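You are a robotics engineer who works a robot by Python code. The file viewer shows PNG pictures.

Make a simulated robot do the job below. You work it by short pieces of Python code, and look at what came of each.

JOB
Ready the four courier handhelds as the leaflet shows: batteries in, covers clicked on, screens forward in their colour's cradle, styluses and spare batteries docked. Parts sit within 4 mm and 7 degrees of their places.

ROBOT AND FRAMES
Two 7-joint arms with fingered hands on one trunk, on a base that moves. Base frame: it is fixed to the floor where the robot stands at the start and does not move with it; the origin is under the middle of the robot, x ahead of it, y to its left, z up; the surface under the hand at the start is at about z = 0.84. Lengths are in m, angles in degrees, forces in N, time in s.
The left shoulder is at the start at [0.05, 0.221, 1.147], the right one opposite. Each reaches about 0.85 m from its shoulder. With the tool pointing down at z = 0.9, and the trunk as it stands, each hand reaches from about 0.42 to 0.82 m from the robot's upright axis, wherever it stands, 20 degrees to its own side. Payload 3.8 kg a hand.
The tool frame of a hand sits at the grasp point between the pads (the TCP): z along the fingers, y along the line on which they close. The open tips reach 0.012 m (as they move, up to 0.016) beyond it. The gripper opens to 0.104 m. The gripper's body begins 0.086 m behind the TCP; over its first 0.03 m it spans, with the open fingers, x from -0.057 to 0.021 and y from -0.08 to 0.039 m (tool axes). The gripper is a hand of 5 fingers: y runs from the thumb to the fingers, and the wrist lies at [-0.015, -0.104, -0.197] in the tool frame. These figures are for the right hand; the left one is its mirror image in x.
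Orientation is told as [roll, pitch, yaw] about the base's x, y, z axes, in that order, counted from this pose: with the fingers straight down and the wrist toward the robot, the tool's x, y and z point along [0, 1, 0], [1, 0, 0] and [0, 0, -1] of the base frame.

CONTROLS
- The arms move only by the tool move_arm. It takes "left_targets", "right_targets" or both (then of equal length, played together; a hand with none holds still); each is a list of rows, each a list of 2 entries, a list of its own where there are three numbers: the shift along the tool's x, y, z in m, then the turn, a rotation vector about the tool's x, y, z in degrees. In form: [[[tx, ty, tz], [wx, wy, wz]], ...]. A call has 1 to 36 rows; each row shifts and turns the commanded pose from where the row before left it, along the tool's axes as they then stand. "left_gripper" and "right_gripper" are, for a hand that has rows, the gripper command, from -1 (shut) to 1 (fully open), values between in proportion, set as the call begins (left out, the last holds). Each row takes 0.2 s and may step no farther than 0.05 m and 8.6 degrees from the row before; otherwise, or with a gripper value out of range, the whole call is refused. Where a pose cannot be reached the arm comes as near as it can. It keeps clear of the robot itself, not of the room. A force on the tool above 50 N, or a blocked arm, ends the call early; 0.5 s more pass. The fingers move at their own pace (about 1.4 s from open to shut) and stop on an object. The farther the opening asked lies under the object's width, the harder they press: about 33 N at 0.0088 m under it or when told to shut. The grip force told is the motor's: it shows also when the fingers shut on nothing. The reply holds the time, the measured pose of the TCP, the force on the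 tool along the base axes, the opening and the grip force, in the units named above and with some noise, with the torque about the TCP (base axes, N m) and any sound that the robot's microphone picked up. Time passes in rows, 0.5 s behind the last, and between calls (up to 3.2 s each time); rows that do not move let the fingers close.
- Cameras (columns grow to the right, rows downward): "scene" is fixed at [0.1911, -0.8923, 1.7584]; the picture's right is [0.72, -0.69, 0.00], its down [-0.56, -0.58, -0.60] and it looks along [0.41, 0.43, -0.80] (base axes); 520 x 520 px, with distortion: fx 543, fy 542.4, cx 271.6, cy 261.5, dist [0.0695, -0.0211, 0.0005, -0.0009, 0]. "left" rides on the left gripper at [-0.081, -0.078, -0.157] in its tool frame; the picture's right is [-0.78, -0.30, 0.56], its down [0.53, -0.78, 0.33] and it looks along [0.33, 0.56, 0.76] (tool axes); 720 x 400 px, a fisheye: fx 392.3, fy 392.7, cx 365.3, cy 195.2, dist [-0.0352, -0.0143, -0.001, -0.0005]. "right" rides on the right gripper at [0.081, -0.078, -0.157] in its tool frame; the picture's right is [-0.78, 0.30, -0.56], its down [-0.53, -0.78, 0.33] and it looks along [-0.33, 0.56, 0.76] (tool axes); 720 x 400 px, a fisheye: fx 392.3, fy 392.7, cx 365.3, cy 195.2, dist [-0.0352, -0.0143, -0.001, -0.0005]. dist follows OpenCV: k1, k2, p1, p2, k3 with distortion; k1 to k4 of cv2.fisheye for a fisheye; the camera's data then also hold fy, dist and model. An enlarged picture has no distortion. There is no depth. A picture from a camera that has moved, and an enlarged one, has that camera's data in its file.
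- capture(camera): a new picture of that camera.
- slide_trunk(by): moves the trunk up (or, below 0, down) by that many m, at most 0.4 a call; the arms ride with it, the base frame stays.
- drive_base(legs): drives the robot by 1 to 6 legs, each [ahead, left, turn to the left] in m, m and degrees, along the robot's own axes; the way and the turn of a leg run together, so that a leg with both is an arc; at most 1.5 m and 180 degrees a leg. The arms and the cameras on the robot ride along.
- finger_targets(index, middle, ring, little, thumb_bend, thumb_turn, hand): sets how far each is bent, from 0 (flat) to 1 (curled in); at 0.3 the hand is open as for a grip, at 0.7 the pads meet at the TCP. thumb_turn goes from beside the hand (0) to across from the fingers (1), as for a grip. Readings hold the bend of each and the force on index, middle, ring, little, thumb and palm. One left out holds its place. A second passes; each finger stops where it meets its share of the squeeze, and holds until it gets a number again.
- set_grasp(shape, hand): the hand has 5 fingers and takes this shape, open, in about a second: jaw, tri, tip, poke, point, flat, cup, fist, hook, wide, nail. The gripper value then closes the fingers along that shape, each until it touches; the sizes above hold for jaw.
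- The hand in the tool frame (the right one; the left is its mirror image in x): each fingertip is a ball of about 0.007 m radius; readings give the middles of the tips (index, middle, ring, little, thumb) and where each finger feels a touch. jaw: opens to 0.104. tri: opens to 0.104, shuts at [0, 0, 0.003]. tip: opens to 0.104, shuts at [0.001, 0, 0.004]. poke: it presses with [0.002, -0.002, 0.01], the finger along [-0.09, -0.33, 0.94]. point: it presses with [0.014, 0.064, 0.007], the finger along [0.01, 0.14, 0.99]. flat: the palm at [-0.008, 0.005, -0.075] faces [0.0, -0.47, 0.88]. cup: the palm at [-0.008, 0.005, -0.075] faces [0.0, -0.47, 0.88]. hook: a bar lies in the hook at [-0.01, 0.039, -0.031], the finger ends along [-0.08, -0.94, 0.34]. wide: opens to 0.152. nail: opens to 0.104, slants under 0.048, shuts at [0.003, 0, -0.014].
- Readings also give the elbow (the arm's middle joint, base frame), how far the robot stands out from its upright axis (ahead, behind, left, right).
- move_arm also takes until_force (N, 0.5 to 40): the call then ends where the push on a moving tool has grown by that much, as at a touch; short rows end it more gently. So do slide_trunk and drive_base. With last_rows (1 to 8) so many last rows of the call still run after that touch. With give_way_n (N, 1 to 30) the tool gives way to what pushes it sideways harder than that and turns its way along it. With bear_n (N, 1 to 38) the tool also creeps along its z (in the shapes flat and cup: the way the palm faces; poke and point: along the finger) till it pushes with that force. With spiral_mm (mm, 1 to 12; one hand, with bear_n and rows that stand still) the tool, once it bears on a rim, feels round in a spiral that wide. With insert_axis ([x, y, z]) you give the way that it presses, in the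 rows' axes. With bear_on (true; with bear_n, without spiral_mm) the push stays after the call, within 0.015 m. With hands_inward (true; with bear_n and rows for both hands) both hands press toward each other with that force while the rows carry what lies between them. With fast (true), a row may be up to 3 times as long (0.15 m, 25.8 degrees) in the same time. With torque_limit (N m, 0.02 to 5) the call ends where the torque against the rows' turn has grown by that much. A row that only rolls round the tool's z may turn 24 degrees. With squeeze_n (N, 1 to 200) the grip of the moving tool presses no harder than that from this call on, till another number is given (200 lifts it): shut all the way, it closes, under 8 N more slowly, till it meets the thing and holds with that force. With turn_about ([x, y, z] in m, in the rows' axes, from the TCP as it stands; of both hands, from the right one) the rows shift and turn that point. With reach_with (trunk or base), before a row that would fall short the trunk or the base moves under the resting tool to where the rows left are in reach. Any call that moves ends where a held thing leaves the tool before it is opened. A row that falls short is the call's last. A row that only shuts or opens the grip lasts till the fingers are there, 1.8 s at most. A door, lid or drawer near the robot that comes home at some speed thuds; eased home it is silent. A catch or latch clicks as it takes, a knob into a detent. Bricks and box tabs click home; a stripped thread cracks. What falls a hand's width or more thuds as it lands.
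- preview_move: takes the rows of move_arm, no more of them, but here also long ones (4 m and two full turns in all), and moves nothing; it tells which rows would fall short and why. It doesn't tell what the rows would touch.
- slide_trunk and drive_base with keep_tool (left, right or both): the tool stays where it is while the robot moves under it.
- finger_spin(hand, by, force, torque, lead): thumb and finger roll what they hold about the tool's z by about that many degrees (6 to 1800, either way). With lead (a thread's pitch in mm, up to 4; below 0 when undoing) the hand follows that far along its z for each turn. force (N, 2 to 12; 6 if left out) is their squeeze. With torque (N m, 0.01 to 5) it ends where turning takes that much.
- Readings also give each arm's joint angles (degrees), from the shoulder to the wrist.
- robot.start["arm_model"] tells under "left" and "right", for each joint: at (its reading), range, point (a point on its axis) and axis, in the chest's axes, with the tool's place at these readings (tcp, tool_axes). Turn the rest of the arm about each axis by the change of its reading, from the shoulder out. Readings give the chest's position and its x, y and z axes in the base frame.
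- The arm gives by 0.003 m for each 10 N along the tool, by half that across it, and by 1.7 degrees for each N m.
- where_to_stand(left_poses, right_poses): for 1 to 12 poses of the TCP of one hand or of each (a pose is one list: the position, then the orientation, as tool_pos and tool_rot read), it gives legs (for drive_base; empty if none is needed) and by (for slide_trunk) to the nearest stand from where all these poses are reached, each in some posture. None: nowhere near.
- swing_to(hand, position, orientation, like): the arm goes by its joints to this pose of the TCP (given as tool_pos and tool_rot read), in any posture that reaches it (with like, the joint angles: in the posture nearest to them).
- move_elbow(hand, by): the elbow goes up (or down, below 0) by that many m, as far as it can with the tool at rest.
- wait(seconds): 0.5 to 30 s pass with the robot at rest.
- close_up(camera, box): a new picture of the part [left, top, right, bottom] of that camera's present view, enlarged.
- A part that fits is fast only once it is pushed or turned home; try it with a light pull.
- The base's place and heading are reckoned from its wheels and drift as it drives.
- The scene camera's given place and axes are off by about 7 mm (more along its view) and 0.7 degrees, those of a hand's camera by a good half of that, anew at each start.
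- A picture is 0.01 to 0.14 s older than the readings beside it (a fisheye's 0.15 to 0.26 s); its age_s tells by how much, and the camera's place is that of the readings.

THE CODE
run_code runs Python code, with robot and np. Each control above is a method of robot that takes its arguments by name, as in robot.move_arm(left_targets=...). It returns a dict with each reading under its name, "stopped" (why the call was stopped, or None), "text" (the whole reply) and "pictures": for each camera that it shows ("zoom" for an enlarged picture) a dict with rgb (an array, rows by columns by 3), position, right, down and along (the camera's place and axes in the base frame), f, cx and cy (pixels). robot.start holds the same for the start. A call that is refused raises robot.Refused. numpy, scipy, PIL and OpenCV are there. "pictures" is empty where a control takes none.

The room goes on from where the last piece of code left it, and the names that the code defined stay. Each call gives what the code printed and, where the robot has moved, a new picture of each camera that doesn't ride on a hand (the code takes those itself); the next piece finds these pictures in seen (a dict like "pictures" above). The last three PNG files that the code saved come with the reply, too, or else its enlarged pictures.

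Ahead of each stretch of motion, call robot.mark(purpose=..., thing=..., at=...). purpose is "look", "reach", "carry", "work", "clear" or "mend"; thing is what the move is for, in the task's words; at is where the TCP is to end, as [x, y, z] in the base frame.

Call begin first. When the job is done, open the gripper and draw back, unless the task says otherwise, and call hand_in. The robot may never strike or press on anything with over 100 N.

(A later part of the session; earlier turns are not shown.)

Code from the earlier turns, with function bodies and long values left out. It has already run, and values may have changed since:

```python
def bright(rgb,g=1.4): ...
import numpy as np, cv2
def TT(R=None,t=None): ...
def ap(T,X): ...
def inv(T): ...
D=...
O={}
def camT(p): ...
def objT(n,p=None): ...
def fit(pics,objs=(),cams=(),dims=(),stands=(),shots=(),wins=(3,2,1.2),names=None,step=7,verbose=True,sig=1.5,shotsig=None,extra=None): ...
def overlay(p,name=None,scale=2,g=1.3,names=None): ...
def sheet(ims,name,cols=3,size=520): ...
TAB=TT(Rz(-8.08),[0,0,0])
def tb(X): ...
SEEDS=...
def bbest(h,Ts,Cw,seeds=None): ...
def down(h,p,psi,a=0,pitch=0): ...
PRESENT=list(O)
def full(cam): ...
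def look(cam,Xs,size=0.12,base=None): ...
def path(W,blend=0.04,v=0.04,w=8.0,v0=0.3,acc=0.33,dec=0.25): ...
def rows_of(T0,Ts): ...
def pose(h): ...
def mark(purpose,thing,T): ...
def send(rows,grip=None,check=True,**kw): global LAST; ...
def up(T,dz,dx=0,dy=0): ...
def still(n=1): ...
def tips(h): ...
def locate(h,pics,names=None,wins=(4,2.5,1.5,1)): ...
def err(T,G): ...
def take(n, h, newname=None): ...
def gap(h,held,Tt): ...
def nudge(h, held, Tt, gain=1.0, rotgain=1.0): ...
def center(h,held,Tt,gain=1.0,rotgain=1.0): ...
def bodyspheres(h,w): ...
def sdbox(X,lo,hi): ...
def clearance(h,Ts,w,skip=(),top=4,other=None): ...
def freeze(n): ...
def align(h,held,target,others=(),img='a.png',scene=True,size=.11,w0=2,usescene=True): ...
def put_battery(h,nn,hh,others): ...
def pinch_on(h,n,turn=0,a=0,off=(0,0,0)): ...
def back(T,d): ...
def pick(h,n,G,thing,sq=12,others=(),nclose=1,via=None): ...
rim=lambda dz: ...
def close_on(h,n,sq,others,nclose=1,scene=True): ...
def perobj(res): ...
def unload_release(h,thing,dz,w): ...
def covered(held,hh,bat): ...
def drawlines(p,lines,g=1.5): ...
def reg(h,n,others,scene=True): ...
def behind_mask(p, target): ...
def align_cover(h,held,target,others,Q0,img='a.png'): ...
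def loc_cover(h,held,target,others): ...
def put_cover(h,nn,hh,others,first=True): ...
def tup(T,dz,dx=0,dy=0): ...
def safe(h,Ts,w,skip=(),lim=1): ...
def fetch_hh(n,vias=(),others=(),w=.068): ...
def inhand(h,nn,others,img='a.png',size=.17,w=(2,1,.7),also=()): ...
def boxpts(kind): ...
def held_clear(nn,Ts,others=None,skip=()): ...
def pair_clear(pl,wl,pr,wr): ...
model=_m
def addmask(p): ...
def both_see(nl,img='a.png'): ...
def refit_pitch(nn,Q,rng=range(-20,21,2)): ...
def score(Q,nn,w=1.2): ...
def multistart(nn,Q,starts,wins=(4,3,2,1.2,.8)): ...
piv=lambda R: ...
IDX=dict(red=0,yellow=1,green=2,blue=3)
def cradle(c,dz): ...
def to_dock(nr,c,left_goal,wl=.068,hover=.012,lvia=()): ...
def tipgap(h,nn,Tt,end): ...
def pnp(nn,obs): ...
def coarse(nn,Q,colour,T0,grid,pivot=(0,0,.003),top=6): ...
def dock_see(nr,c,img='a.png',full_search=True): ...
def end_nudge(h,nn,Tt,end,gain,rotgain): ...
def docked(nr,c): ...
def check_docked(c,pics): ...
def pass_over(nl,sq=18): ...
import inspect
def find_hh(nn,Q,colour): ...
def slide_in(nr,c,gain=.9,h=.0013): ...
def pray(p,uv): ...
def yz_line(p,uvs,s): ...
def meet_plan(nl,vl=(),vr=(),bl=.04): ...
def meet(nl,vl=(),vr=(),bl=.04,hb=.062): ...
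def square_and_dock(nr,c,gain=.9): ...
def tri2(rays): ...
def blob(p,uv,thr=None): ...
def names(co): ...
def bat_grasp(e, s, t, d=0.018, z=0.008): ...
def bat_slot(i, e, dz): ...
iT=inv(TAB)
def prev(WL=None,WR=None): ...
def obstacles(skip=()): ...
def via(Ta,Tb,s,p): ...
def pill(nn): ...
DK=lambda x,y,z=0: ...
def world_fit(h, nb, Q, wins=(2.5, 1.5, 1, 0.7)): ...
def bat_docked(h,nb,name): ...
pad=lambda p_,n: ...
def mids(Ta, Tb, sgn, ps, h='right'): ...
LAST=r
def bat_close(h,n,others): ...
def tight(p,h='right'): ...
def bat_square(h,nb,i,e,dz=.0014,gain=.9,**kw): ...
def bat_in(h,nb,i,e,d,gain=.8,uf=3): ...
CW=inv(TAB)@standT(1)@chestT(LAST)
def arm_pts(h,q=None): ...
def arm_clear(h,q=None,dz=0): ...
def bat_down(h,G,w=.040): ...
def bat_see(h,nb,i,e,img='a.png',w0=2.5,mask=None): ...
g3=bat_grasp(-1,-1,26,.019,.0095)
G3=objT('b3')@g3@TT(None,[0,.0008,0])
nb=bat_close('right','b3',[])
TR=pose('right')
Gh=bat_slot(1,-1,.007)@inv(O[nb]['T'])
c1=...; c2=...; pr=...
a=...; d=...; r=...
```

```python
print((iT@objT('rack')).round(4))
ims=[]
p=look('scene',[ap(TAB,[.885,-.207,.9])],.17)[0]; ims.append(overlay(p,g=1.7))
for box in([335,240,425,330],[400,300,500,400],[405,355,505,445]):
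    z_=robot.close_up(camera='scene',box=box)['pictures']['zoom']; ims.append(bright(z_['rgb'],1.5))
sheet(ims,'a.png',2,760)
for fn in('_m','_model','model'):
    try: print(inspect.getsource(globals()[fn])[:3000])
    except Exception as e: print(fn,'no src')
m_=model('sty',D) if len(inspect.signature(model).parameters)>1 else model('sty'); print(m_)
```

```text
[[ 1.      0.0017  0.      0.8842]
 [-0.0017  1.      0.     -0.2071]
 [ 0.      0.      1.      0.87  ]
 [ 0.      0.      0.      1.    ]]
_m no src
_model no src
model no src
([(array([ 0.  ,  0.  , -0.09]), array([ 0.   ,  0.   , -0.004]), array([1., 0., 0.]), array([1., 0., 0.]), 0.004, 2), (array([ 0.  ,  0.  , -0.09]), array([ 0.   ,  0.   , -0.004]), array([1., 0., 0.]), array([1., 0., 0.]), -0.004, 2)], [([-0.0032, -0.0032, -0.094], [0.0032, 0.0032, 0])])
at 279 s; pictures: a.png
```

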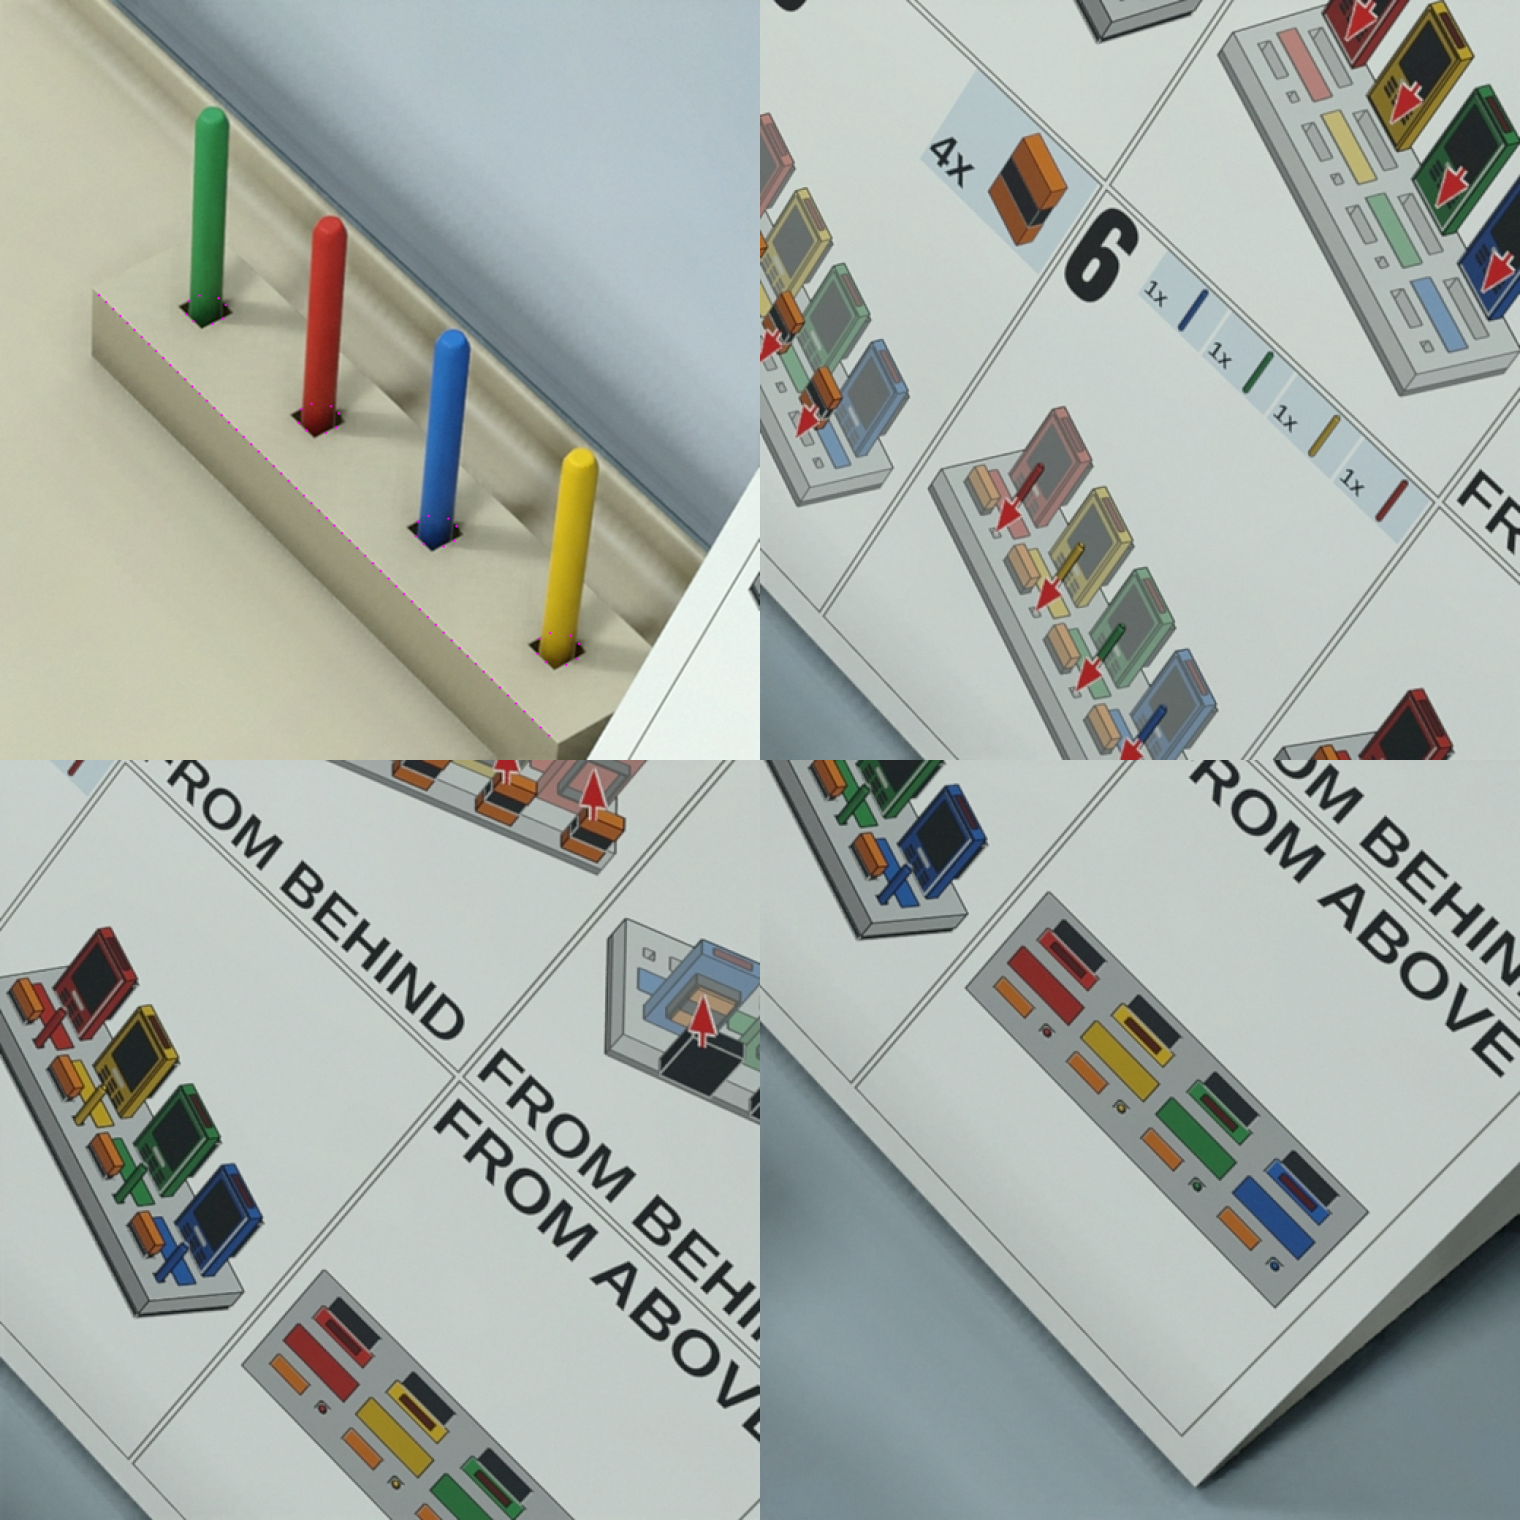

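```python
SC=['green','red','blue','yellow']
for j,c in enumerate(SC):
    O[c+'S']=dict(kind='sty',mode='rod',T=objT('rack')@TT(None,[0,(1.5-j)*D['rp'],.070]))
    if c+'S' not in PRESENT: PRESENT.append(c+'S')
Q=look('scene',[c+'S' for c in SC],.13)
res=fit(Q,objs=[c+'S' for c in SC],names=[c+'S' for c in SC],dims=['sr'],wins=(2.5,1.5,1,.7)); perobj(res); print(D['sr'])
for c in SC: print(c,(iT@objT(c+'S'))[:3].round(4)[:,2:].T)
sheet([overlay(p,g=1.6) for p in Q[1:3]],'a.png',2,760)
```

```text
n 459 median px 0.10 mm 0.04
{('scene', 'greenS'): (119, 0.03), ('scene', 'redS'): (136, 0.04), ('scene', 'blueS'): (120, 0.04), ('scene', 'yellowS'): (84, 0.09)}
0.004369322809115616
green [[-0.0013 -0.0015  1.    ]
 [ 0.8843 -0.1319  0.94  ]]
red [[-0.004  -0.005   1.    ]
 [ 0.8846 -0.1815  0.94  ]]
blue [[-0.0018 -0.0016  1.    ]
 [ 0.8842 -0.2319  0.94  ]]
yellow [[ 0.0009  0.005   1.    ]
 [ 0.8833 -0.2827  0.94  ]]
at 279 s; pictures: a.png
```

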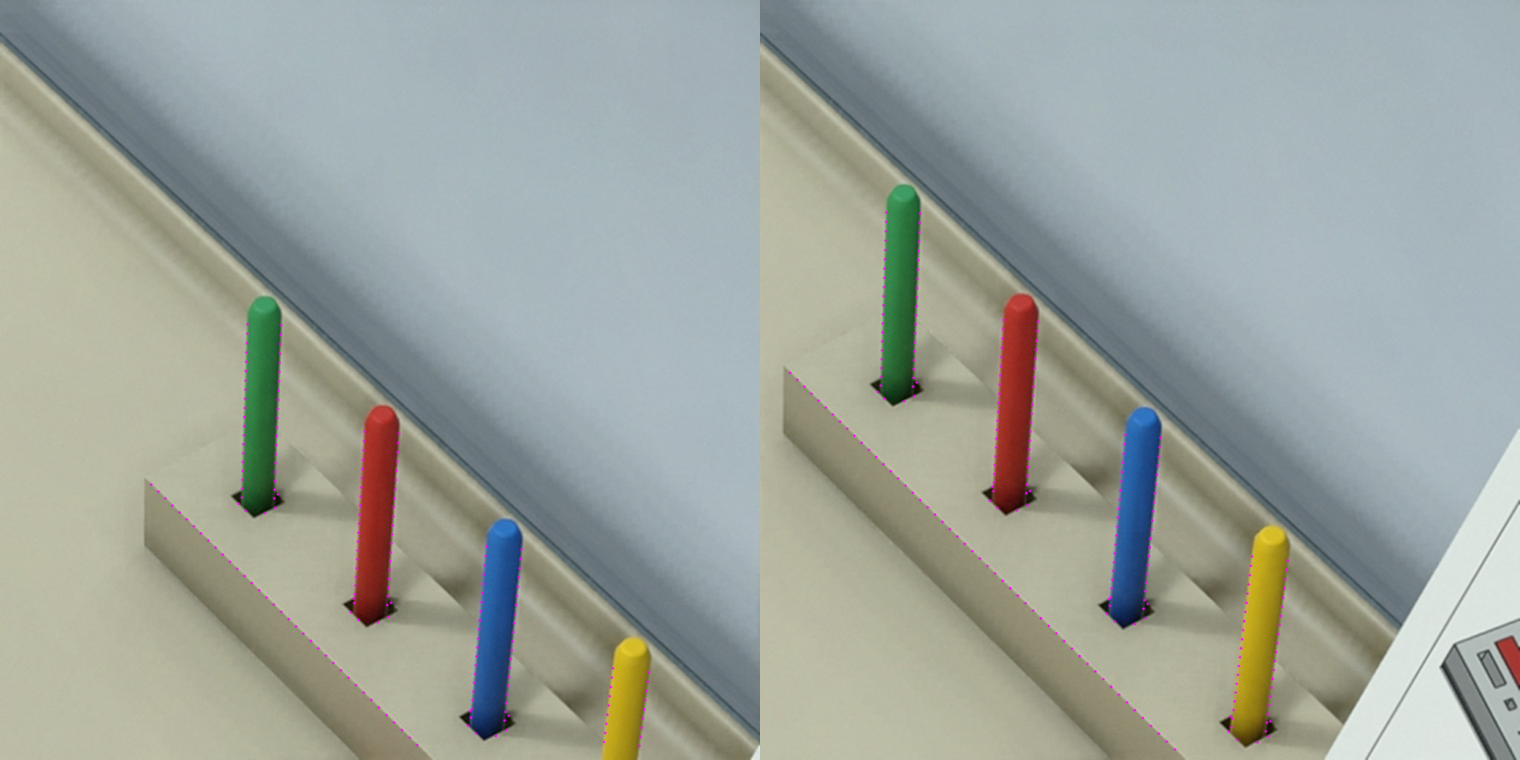

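```python
s_=Q[1]['rgb'].shape[0]/760
for c,uv in(('green',(264,305)),('red',(382,415)),('blue',(505,529)),('yellow',(632,648))):
    o,dv=pray(Q[1],np.array(uv)*s_); X0=objT(c+'S')[:3,3]; t=np.dot(X0[:2]-o[:2],dv[:2])/np.dot(dv[:2],dv[:2]); print(c,tb(o+t*dv))
D['sr']=.00445
def hole(c,dz=0): return DK(D['ssx'],(1.5-IDX[c])*D['dp']+D['ssy'],dz)
def sty_tool(p,psi,a): return TAB@down('right',tb(p),psi,a)@TT(None,[0,0,-.0035])
_obst1=obstacles
def obstacles(skip=()): return [o for o in _obst1(skip) if o[0]!='sty']
for psi,a in((-45,0),(-30,15),(0,25),(20,25),(40,25),(60,25),(80,25),(60,35),(85,35)):
    Gp=[sty_tool(objT(c+'S')[:3,3]+[0,0,-.013],psi,a) for c in('green','yellow')]; Gd=[sty_tool(hole(c,.054),psi,a) for c in('red','blue')]
    m=bbest('right',[iT@T_ for T_ in Gp+Gd],CW,SEEDS['right'] if isinstance(SEEDS,dict) else SEEDS)[0]
    print(psi,a,m.round(0),clearance('right',sty_tool(objT('redS')[:3,3]+[0,0,-.013],psi,a),.022,['redS'],top=2),clearance('right',Gp[1],.022,['yellowS'],top=2),clearance('right',sty_tool(hole('yellow',.054),psi,a),.022,[nb],top=2))
```

```text
green [ 0.8841 -0.1318  0.9387]
red [ 0.8844 -0.1814  0.9381]
blue [ 0.884  -0.2318  0.9386]
yellow [ 0.883  -0.2824  0.9396]
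-45 0 [-20.  32.   8.  40.] {'blueS': 20.3, 'greenS': 20.9} {'leaflet': 21.8, 'blueS': 22.3} {'greenD': 18.0, 'yellowD': 21.6}
-30 15 [-39.  16.  10.  39.] {'greenS': 20.2, 'wall': 24.1} {'blueS': 21.6, 'wall': 25.4} {'yellowD': 7.3, 'greenD': 20.9}
0 25 [-4. 37.  4. 36.] {'wall': 28.9, 'greenS': 30.1} {'wall': 30.2, 'blueS': 31.6} {'yellowD': 10.6, 'greenD': 21.2}
20 25 [24. 46.  3. 41.] {'greenS': 20.8, 'wall': 33.0} {'blueS': 20.7, 'wall': 34.3} {'yellowD': 16.8, 'greenD': 19.8}
40 25 [32. 51.  6. 43.] {'greenS': 10.3, 'blueS': 28.2} {'blueS': 10.4, 'wall': 31.8} {'yellowD': 12.5, 's2D': 24.6}
60 25 [36. 52. 13. 35.] {'greenS': 5.4, 'blueS': 22.2} {'blueS': 6.3, 'wall': 33.6} {'yellowD': 14.1, 's2D': 21.6}
80 25 [33. 38. 23. 33.] {'greenS': 7.2, 'blueS': 14.5} {'blueS': 8.5, 'leaflet': 24.2} {'yellowD': 19.6, 's2D': 20.6}
60 35 [40. 58.  7. 41.] {'greenS': 1.9, 'blueS': 22.7} {'blueS': 2.5, 'wall': 42.7} {'s2D': 21.6, 'yellowD': 23.1}
85 35 [40. 51. 20. 43.] {'greenS': 9.2, 'blueS': 13.7} {'blueS': 10.8, 'leaflet': 32.7} {'s2D': 20.4, 'yellowD': 32.0}
at 279 s; pictures: none, as the robot has not moved
```

```python
bat_docked('right',nb,'s1D')
for c in SC:
    O[c+'S']['T']=O[c+'S']['T']@TT(None,[0,0,-.001])
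AS=25
def sty_grasp(c,psi=25): return sty_tool(ap(objT(c+'S'),[0,0,-.013]),psi,AS)@TT(None,[0,.0008,0])
def sty_fetch(c,first,skip,w=.026,psi=25,vias=None):
    TR=pose('right'); G=sty_grasp(c,psi)
    W_=list(first)+(vias or [via(TR,G,.3,[.555,-.36,1.0]),via(TR,G,.7,[.70,-.26,1.0])])+[up(G,.05),up(G,.024)]
    pr=[TR]+path([TR]+W_,blend=[.02]*len(first)+[.05]*(len(W_)-len(first)-2)+[.02],w=7.8,v=.04)
    c1=clearance('right',pr[1:5],max(w,LAST['right_width']+.015),skip); c2=clearance('right',pr[5:],w+.01); print(len(pr),c1,c2)
    assert min(c1.values())>4 and min(c2.values())>4
    return TR,G,pr
TR=pose('right')
TR,G,pr=sty_fetch('blue',[tup(TR,.045,-.012,0)],['s1D'],w=.046)
Gd=sty_tool(hole('blue',.054),80,AS)
print(robot.preview_move(right_targets=rows_of(TR,pr+[G,up(G,.06),via(G,Gd,.3,[.70,-.26,1.01]),via(G,Gd,.7,[.555,-.37,1.01]),up(Gd,.06),Gd]))['text'].split('\n')[0])
```

```text
18 {'dock': 21.1, 's0D': 26.2, 's2D': 26.3, 'redD': 53.9} {'redD': 23.1, 'blueS': 25.0, 'wall': 30.7, 'redS': 34.5}
right hand would fall short: row 6, 7, 8, 9 (row 6: joint 4 at its end (1 is at the shoulder); short by 0.01 m and 2.0 degrees; another posture of the arm reaches the last pose; with reach_with the robot looks for a place from which the rows are in reach)
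at 279 s; pictures: scene
```

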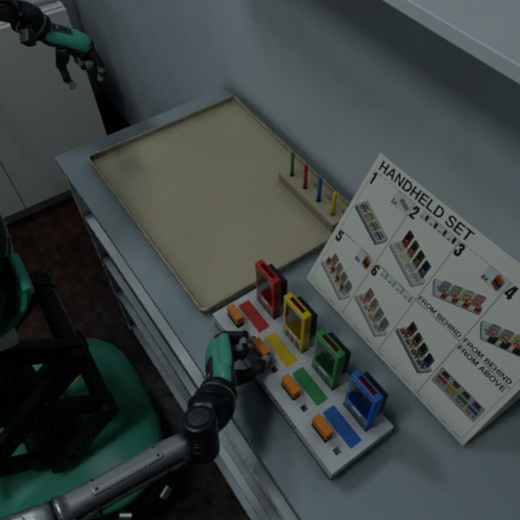

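```python
DN=lambda p,psi,a: TAB@down('right',p,psi,a)
G=sty_grasp('blue')
back_=[G,up(G,.06),DN([.70,-.26,1.01],45,AS),DN([.565,-.37,1.01],75,AS),up(Gd,.06),Gd]
for vias in([DN([.565,-.41,.985],88,40),DN([.64,-.29,1.0],65,25)],[DN([.57,-.43,1.0],88,35),DN([.66,-.32,1.03],65,25)],[DN([.575,-.45,1.03],88,30),DN([.70,-.34,1.04],60,25)]):
    try: TR,G,pr=sty_fetch('blue',[tup(TR,.04,-.005,0)],['s1D'],w=.046,vias=vias)
    except AssertionError: continue
    tx=robot.preview_move(right_targets=rows_of(TR,pr+back_))['text'].split('\n')[0]; print(tx)
    if 'every row' in tx: break
```

```text
18 {'dock': 21.6, 's2D': 25.8, 's0D': 25.9, 'redD': 47.4} {'redD': 9.7, 'blueS': 25.0, 'wall': 30.7, 'redS': 34.5}
every row is in reach
at 279 s; pictures: scene
```

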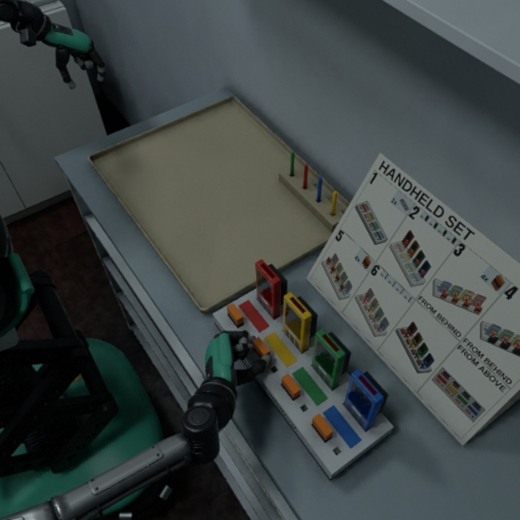

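```python
vias=[DN([.562,-.41,1.0],88,37),DN([.63,-.285,1.02],65,25)]
TR,G,pr=sty_fetch('blue',[tup(TR,.04,-.005,0)],['s1D'],w=.046,vias=vias)
tx=robot.preview_move(right_targets=rows_of(TR,pr+back_))['text'].split('\n')[0]; print(tx); assert 'every row' in tx
mark('reach','blue stylus',G)
r=send({'right':rows_of(TR,pr)+still(2)},{'right':.044})
def sty_look(c,img='a.png'):
    n=c+'S'; others=[k for k in PRESENT if k.endswith('S')]
    f=full('right'); P=look('right',[n,ap(objT('rack'),[0,.05,.02]),ap(objT('rack'),[0,-.05,.02])],.13,f)
    T=locate('right',P); Qs=look('scene',[n],.12)
    if img: sheet([overlay(p,g=1.6) for p in P[:1]+Qs],img,2,760)
    return P,Qs
P,Qs=sty_look('blue'); print(err(pose('right'),G))
```

```text
19 {'dock': 21.3, 's2D': 25.7, 's0D': 25.8, 'redD': 51.5} {'redD': 21.1, 'blueS': 25.0, 'wall': 30.7, 'redS': 34.5}
every row is in reach
t=284.4 stopped=None
 right pos [0.844, -0.3509, 0.9537] rot [-24.9, 0.2, 17.2] F [0.0, -0.3, 0.4] tq [0.0, -0.02, 0.01] w 0.0432 grip 0.1 ff [0.0, 0.0, 0.0, 0.1, 0.0, 0.0] q [97, 20, -90, 60, 58, -58, 12]
 # left_mean force: [-0.08, 0.42, -0.03]
 # right_mean force: [0.48, 0.23, 0.28]
 # right joints allow a turn about the tool's z of: [80.0, -40.0]
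n 619 median px 0.62 mm 0.15
shot [-0.41 -0.8   0.12] [-0.29   0.199 -0.075] vis-read [-0.1   0.08  0.13]
(array([ 0.04, -0.42, 24.65]), array([-0.25,  0.29, -0.05]))
at 284 s; pictures: scene, a.png
```

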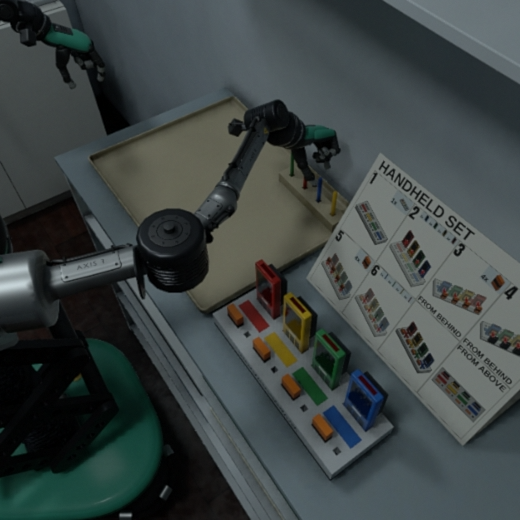

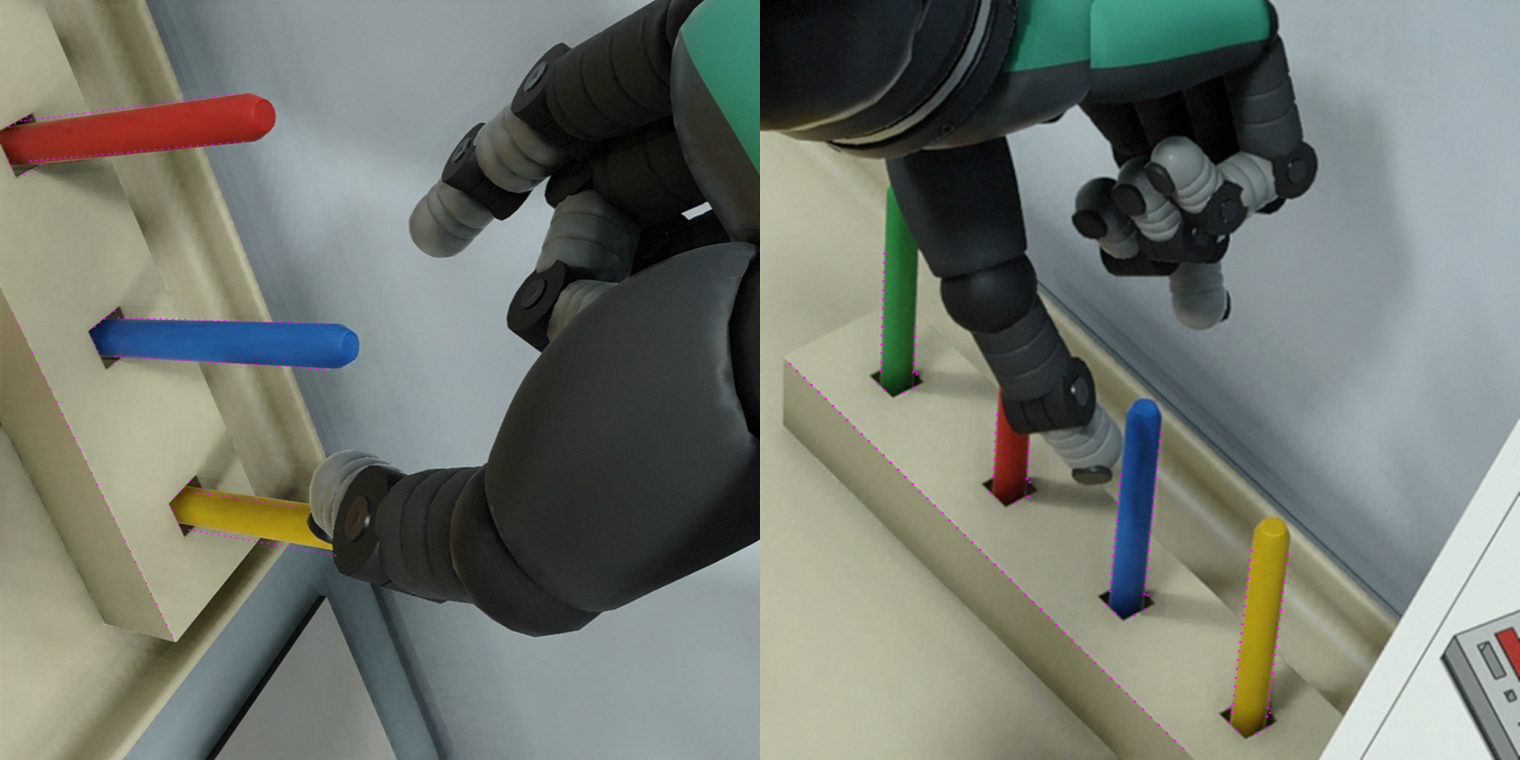

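```python
def sty_look(c,img='a.png'):
    n=c+'S'; rods=[k for k in PRESENT if k.endswith('S')]
    f=full('right'); P=look('right',[n,ap(objT('rack'),[0,.06,.02]),ap(objT('rack'),[0,-.05,.02])],.13,f)
    for p in P: p['skip']=rods
    T=locate('right',P)
    for p in P: p['skip']=[]
    Qs=look('scene',[n],.12)
    res=fit(P+Qs,objs=rods,names=rods,wins=(2,1.2,.8,.6),verbose=False); perobj(res)
    for k in rods: print(k,(iT@objT(k))[:3].round(4)[:,2:].T.ravel())
    if img: sheet([overlay(p,g=1.6) for p in P[:1]+Qs],img,2,760)
    return P,Qs
P,Qs=sty_look('blue'); G=sty_grasp('blue'); print(err(pose('right'),G)); print(tips('right')[[0,4]])
```

```text
n 195 median px 0.16 mm 0.04
shot [0.17 0.54 0.08] [-0.038  0.088  0.002] vis-read [-0.22 -0.41  0.16]
{('right', 'redS'): (123, 0.04), ('right', 'blueS'): (147, 0.06), ('right', 'yellowS'): (77, 0.09), ('right', 'greenS'): (54, 0.06), ('scene', 'greenS'): (19, 0.07), ('scene', 'redS'): (12, 0.13), ('scene', 'blueS'): (28, 0.12), ('scene', 'yellowS'): (32, 0.05)}
greenS [ 0.0066  0.0013  1.      0.8847 -0.1319  0.939 ]
redS [ 0.0161 -0.0042  0.9999  0.8851 -0.1823  0.939 ]
blueS [-0.0022  0.0003  1.      0.8839 -0.2321  0.939 ]
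yellowS [-0.004  -0.0011  1.      0.8837 -0.2822  0.939 ]
(array([ 0.16, -0.76, 24.67]), array([-0.03,  0.26,  0.12]))
[[ 0.0003  0.0292  0.0033]
 [ 0.0007 -0.0296  0.003 ]]
at 284 s; pictures: a.png
```

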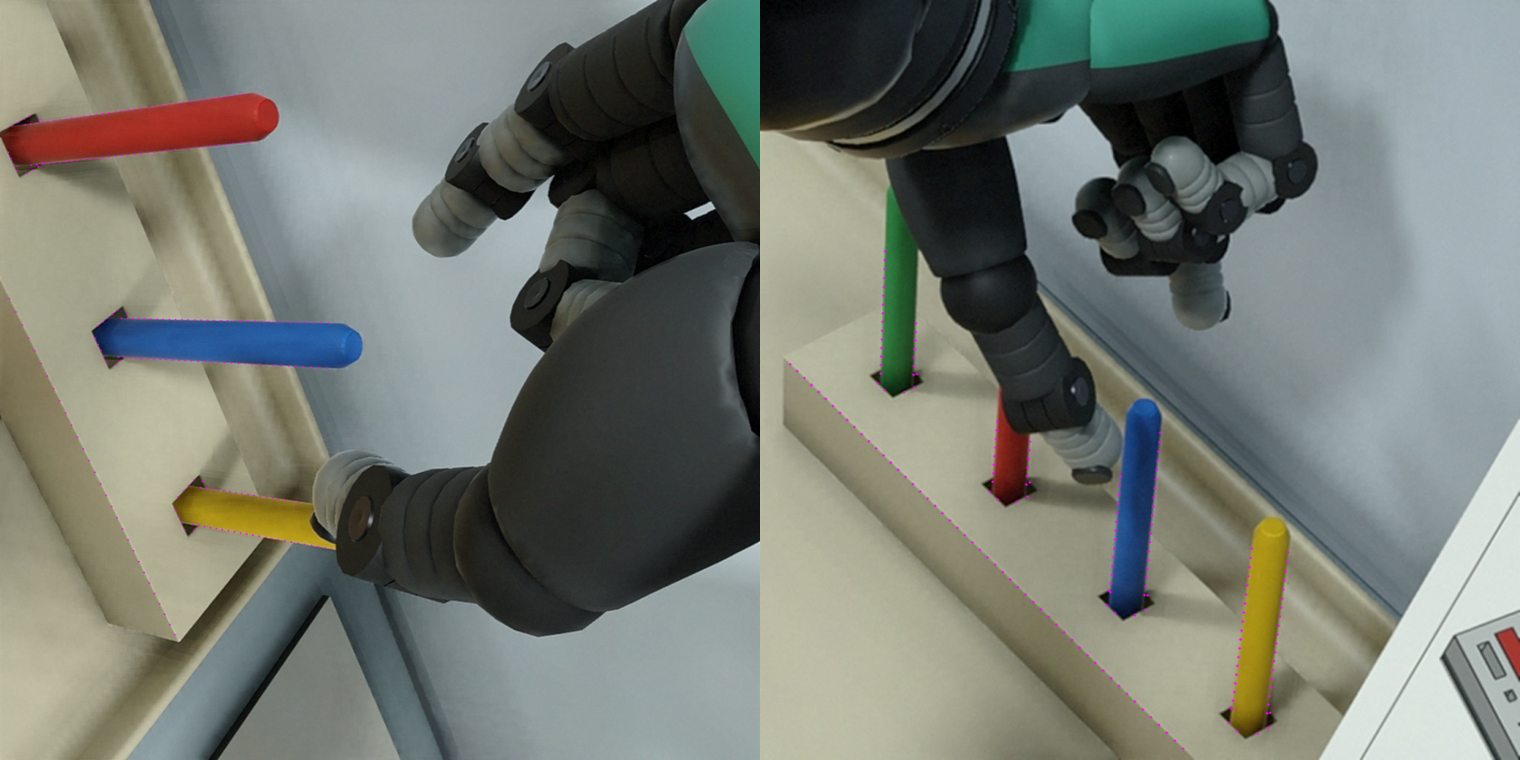

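```python
def sty_down(c,psi=25):
    T0=pose('right'); G=sty_grasp(c,psi)@TT(None,[-.0004,0,0]); H_=T0[2,3]-G[2,3]
    r=send({'right':rows_of(T0,[TT(G[:3,:3],np.r_[(T0[:2,3]+(G[:2,3]-T0[:2,3])*min(1,s*2)),G[2,3]+(1-s)*H_]) for s in(.2,.5,.78,.94,1)])+still(2)},{'right':.018})
    P,Qs=sty_look(c); tp=ap(inv(objT(c+'S'))@pose('right'),tips('right')[[0,4]]); u=tp[0]-tp[1]; u[2]=0; u/=np.linalg.norm(u)
    off=[round(1000*float(np.cross(u,t_)[2]),2) for t_ in tp]; print('tips along',(tp@u*1000).round(1),'aside',off,'height',(tp[:,2]*1000).round(1)); return off
off=sty_down('blue')
```

```text
t=286.3 stopped=None
 right pos [0.8444, -0.3509, 0.9289] rot [-24.8, -0.3, 17.2] F [-0.3, 0.5, 0.6] tq [0.02, -0.01, 0.01] w 0.0180 grip 0.1 ff [0.1, 0.1, 0.0, 0.0, 0.0, 0.1] q [95, 20, -91, 60, 56, -56, 14]
 # left_mean force: [-0.31, 0.15, 0.16]
 # right_mean force: [0.41, -0.31, 0.13]
 # right joints allow a turn about the tool's z of: [80.0, -40.0]
n 171 median px 0.15 mm 0.03
shot [0.27 0.52 1.68] [ 0.057  0.119 -0.057] vis-read [-1.09 -0.38 -0.68]
{('right', 'redS'): (132, 0.05), ('right', 'blueS'): (146, 0.06), ('right', 'yellowS'): (58, 0.09), ('right', 'greenS'): (64, 0.05), ('scene', 'greenS'): (6, 0.03), ('scene', 'redS'): (3, 0.09), ('scene', 'blueS'): (25, 0.09), ('scene', 'yellowS'): (32, 0.06)}
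greenS [ 0.0158  0.0008  0.9999  0.8854 -0.1319  0.939 ]
redS [ 0.0284 -0.0098  0.9995  0.8861 -0.1827  0.939 ]
blueS [ 0.0216  0.0255  0.9994  0.8861 -0.2296  0.939 ]
yellowS [-0.0037 -0.0006  1.      0.8837 -0.2822  0.939 ]
tips along [ 14.1 -20.6] aside [-1.69, -1.69] height [-13.9 -15.1]
at 286 s; pictures: scene, a.png
```

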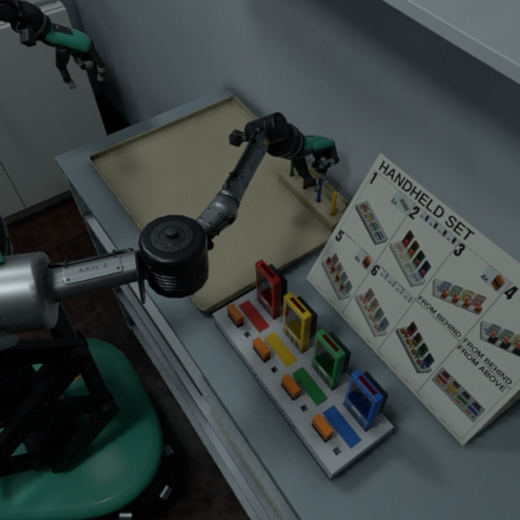

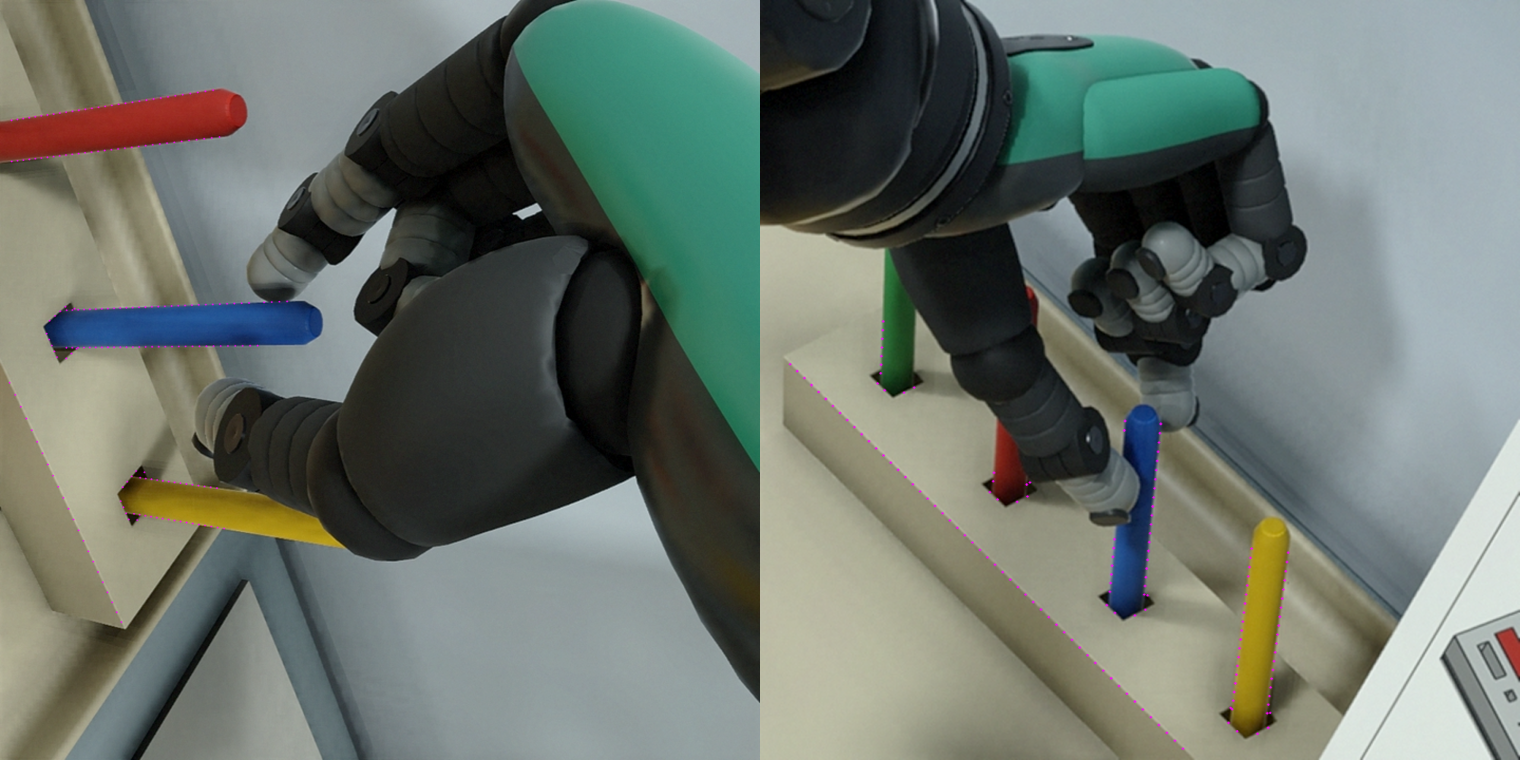

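```python
old=Q[2]; 
box=None
pn=look('scene',[ap(TAB,[.884,-.232,.905])],.08)[0]
# bring the earlier picture into the new one's frame
H_=np.array([[pn['f'],0,pn['cx']],[0,pn['f'],pn['cy']],[0,0,1]])@camT(pn)[:3,:3].T@camT(old)[:3,:3]@np.linalg.inv(np.array([[old['f'],0,old['cx']],[0,old['f'],old['cy']],[0,0,1]]))
oi=cv2.warpPerspective(old['rgb'],H_,pn['rgb'].shape[1::-1],flags=cv2.INTER_CUBIC)
ph=look('right',[ap(TAB,[.884,-.232,.905])],.09)[0]
sheet([bright(oi,1.7),bright(pn['rgb'],1.7),bright(ph['rgb'],1.7)],'a.png',3,640)
```

```text
at 286 s; pictures: a.png
```

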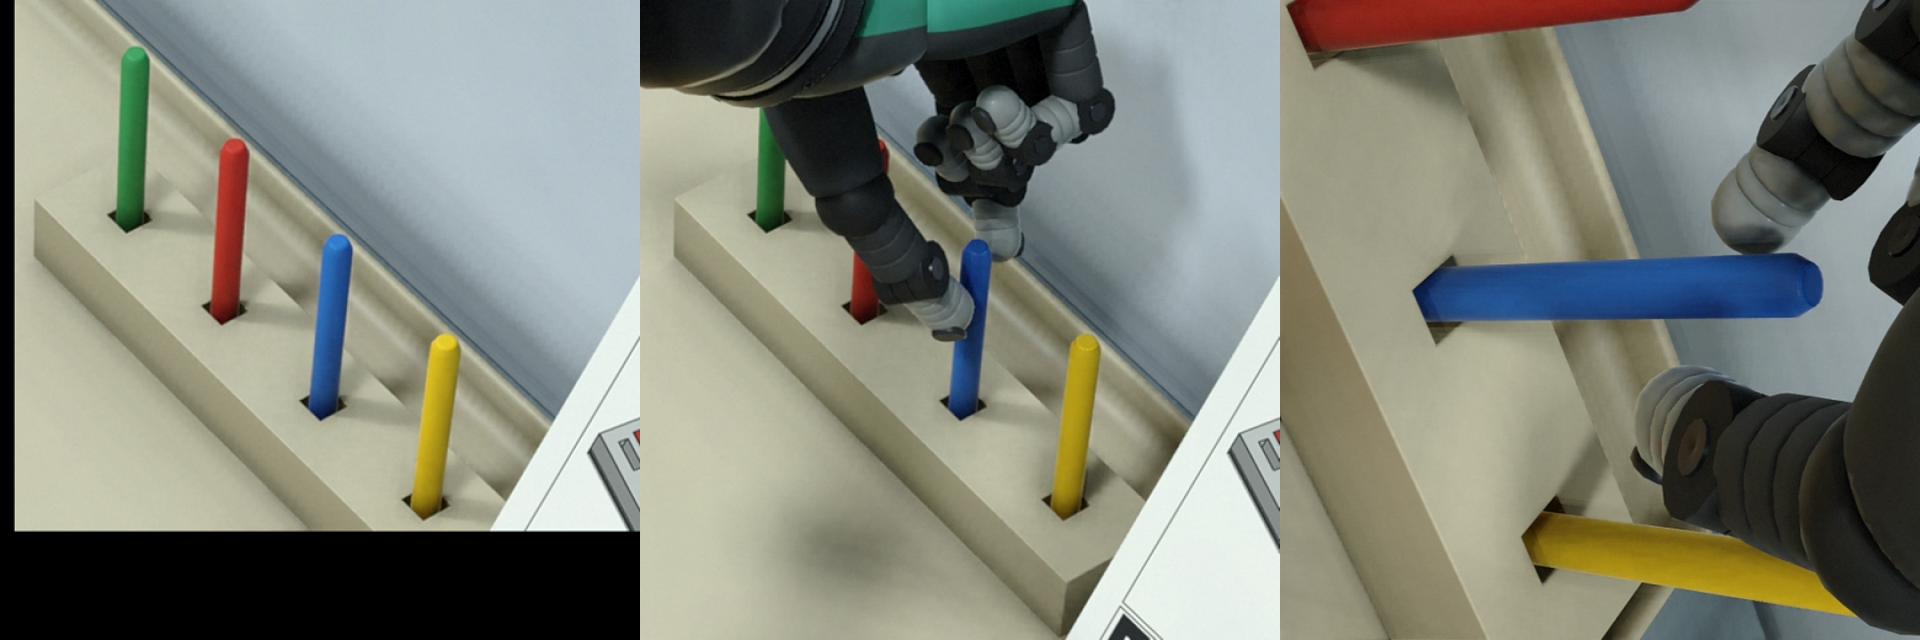

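```python
X_,res_=tri2([pray(pn,np.array([336.5,247])*pn['rgb'].shape[0]/640),pray(ph,np.array([528,286])*ph['rgb'].shape[0]/640)]); print('top',tb(X_),res_)
X_,res_=tri2([pray(pn,np.array([357,237])*pn['rgb'].shape[0]/640),pray(ph,np.array([472,213])*ph['rgb'].shape[0]/640)]); print('index',tb(X_),res_)
print(tb(ap(pose('right'),tips('right')[[0,4]])))
z1=look('scene',[ap(TAB,[.885,-.231,.93])],.03)[0]; z2=look('right',[ap(TAB,[.885,-.231,.93])],.05)[0]
sheet([overlay(z1,g=2),overlay(z2,g=2)],'a.png',2,860)
```

```text
top [ 0.8854 -0.2305  0.937 ] [np.float64(1.61), np.float64(1.61)]
index [ 0.8978 -0.2243  0.9258] [np.float64(0.96), np.float64(0.96)]
[[ 0.8993 -0.2257  0.9247]
 [ 0.8677 -0.2401  0.9246]]
at 286 s; pictures: a.png
```

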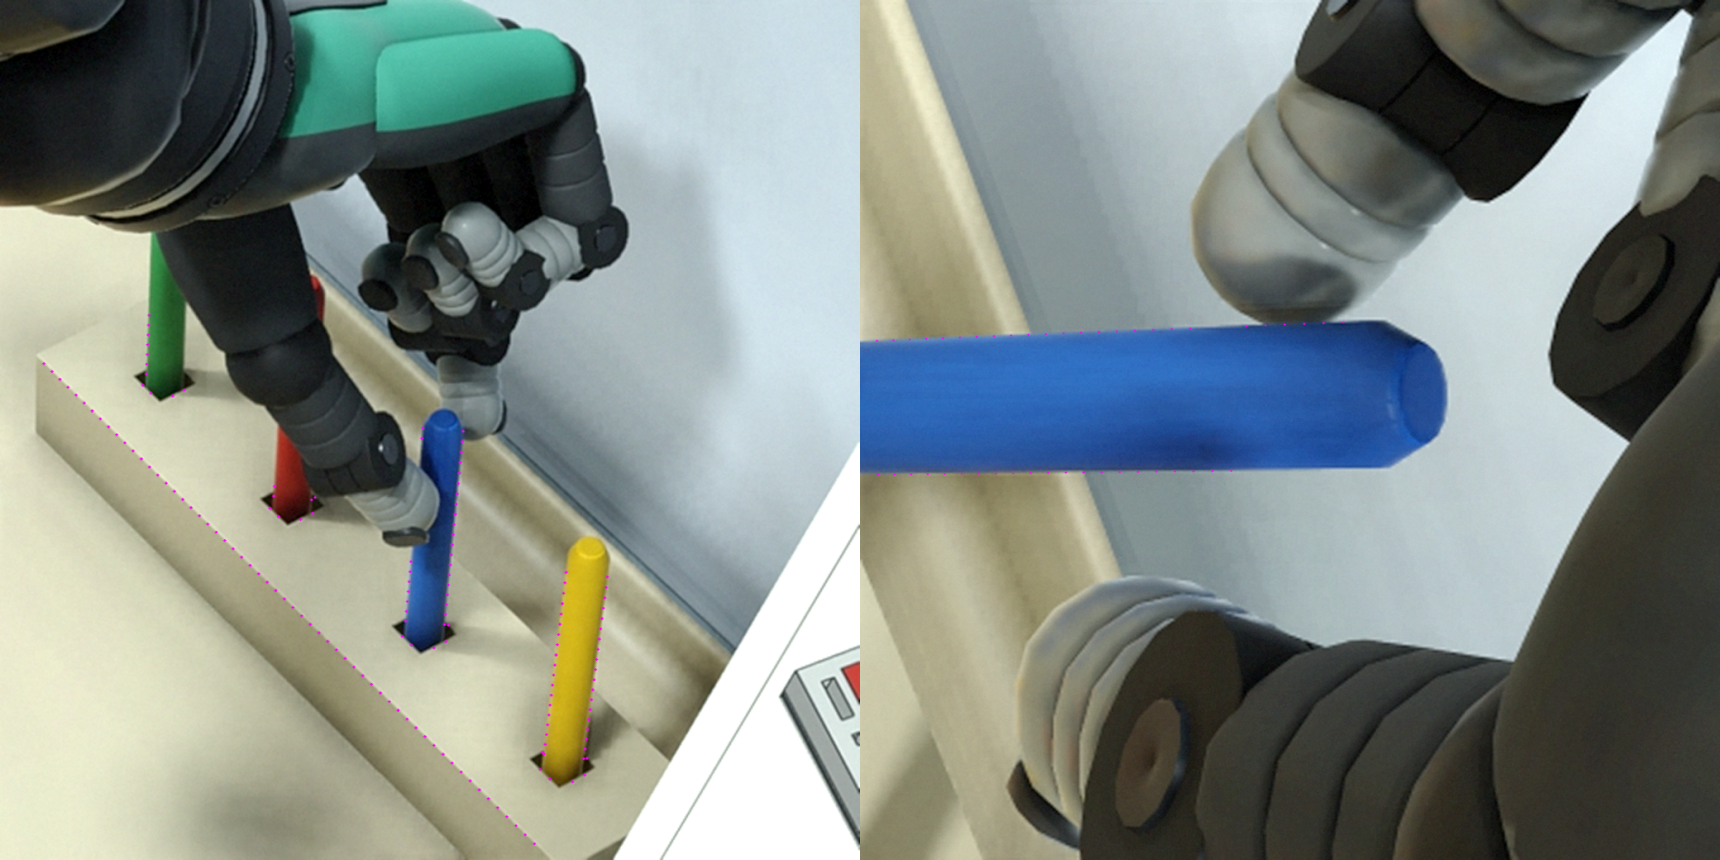

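```python
def sty_close(c,sq=7.5,img='a.png'):
    n=c+'S'; r=send({'right':still(1)},{'right':0.0},check=False,squeeze_n=sq)
    f=full('right'); P=look('right',[n,ap(objT('rack'),[0,.06,.02]),ap(objT('rack'),[0,-.05,.02])],.13,f)
    for p in P: p['skip']=[k for k in PRESENT if k.endswith('S')]
    locate('right',P)
    j=SC.index(c); O[n]['T']=objT('rack')@TT(None,[0,(1.5-j)*D['rp'],.069])
    Q=look('right',[n],.1,f)+look('scene',[n],.1); res=fit(Q,objs=[n],names=[n],wins=(3,2,1.2,.8,.6),verbose=False); perobj(res)
    ns=take(n,'right'); O[ns]['mode']='rod'; print('rod',(iT@objT(n))[:3].round(4)[:,2:].T.ravel())
    tp=ap(inv(O[ns]['T']),tips('right')[[0,4]]); u=tp[0]-tp[1]; u[2]=0; u/=np.linalg.norm(u)
    print('tips along',(tp@u*1000).round(1),'aside',[round(1000*float(np.cross(u,t_)[2]),2) for t_ in tp],'height',(tp[:,2]*1000).round(1))
    if img: sheet([overlay(p,g=1.6) for p in Q],img,2,700)
    return ns
ns=sty_close('blue')
```

```text
t=287.8 stopped=None
 right pos [0.8446, -0.3507, 0.9293] rot [-24.8, -0.3, 17.2] F [-0.5, -0.3, 0.3] tq [-0.01, -0.01, -0.01] w 0.0058 grip 3.5 ff [3.4, 0.0, 0.0, 0.0, 3.2, 0.0] q [95, 20, -91, 60, 56, -56, 14]
 # left_mean force: [0.08, -0.11, -0.05]
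 # right_mean force: [-0.17, -0.01, 0.24]
 # right_touch: [[0.0008, 0.0041, 0.004], -, -, -, [0.0009, -0.0049, 0.0033]]
 # right joints allow a turn about the tool's z of: [80.0, -40.0]
n 170 median px 0.10 mm 0.02
shot [0.64 0.27 1.57] [ 0.056  0.165 -0.034] vis-read [-1.05 -0.29 -0.65]
{('right', 'blueS'): (46, 0.06), ('scene', 'blueS'): (22, 0.13)}
rod [-0.0016 -0.0098  1.      0.883  -0.2325  0.939 ]
tips along [ 9.7 -9.4] aside [0.61, 0.61] height [-14.9 -12.6]
at 288 s; pictures: scene, a.png
```

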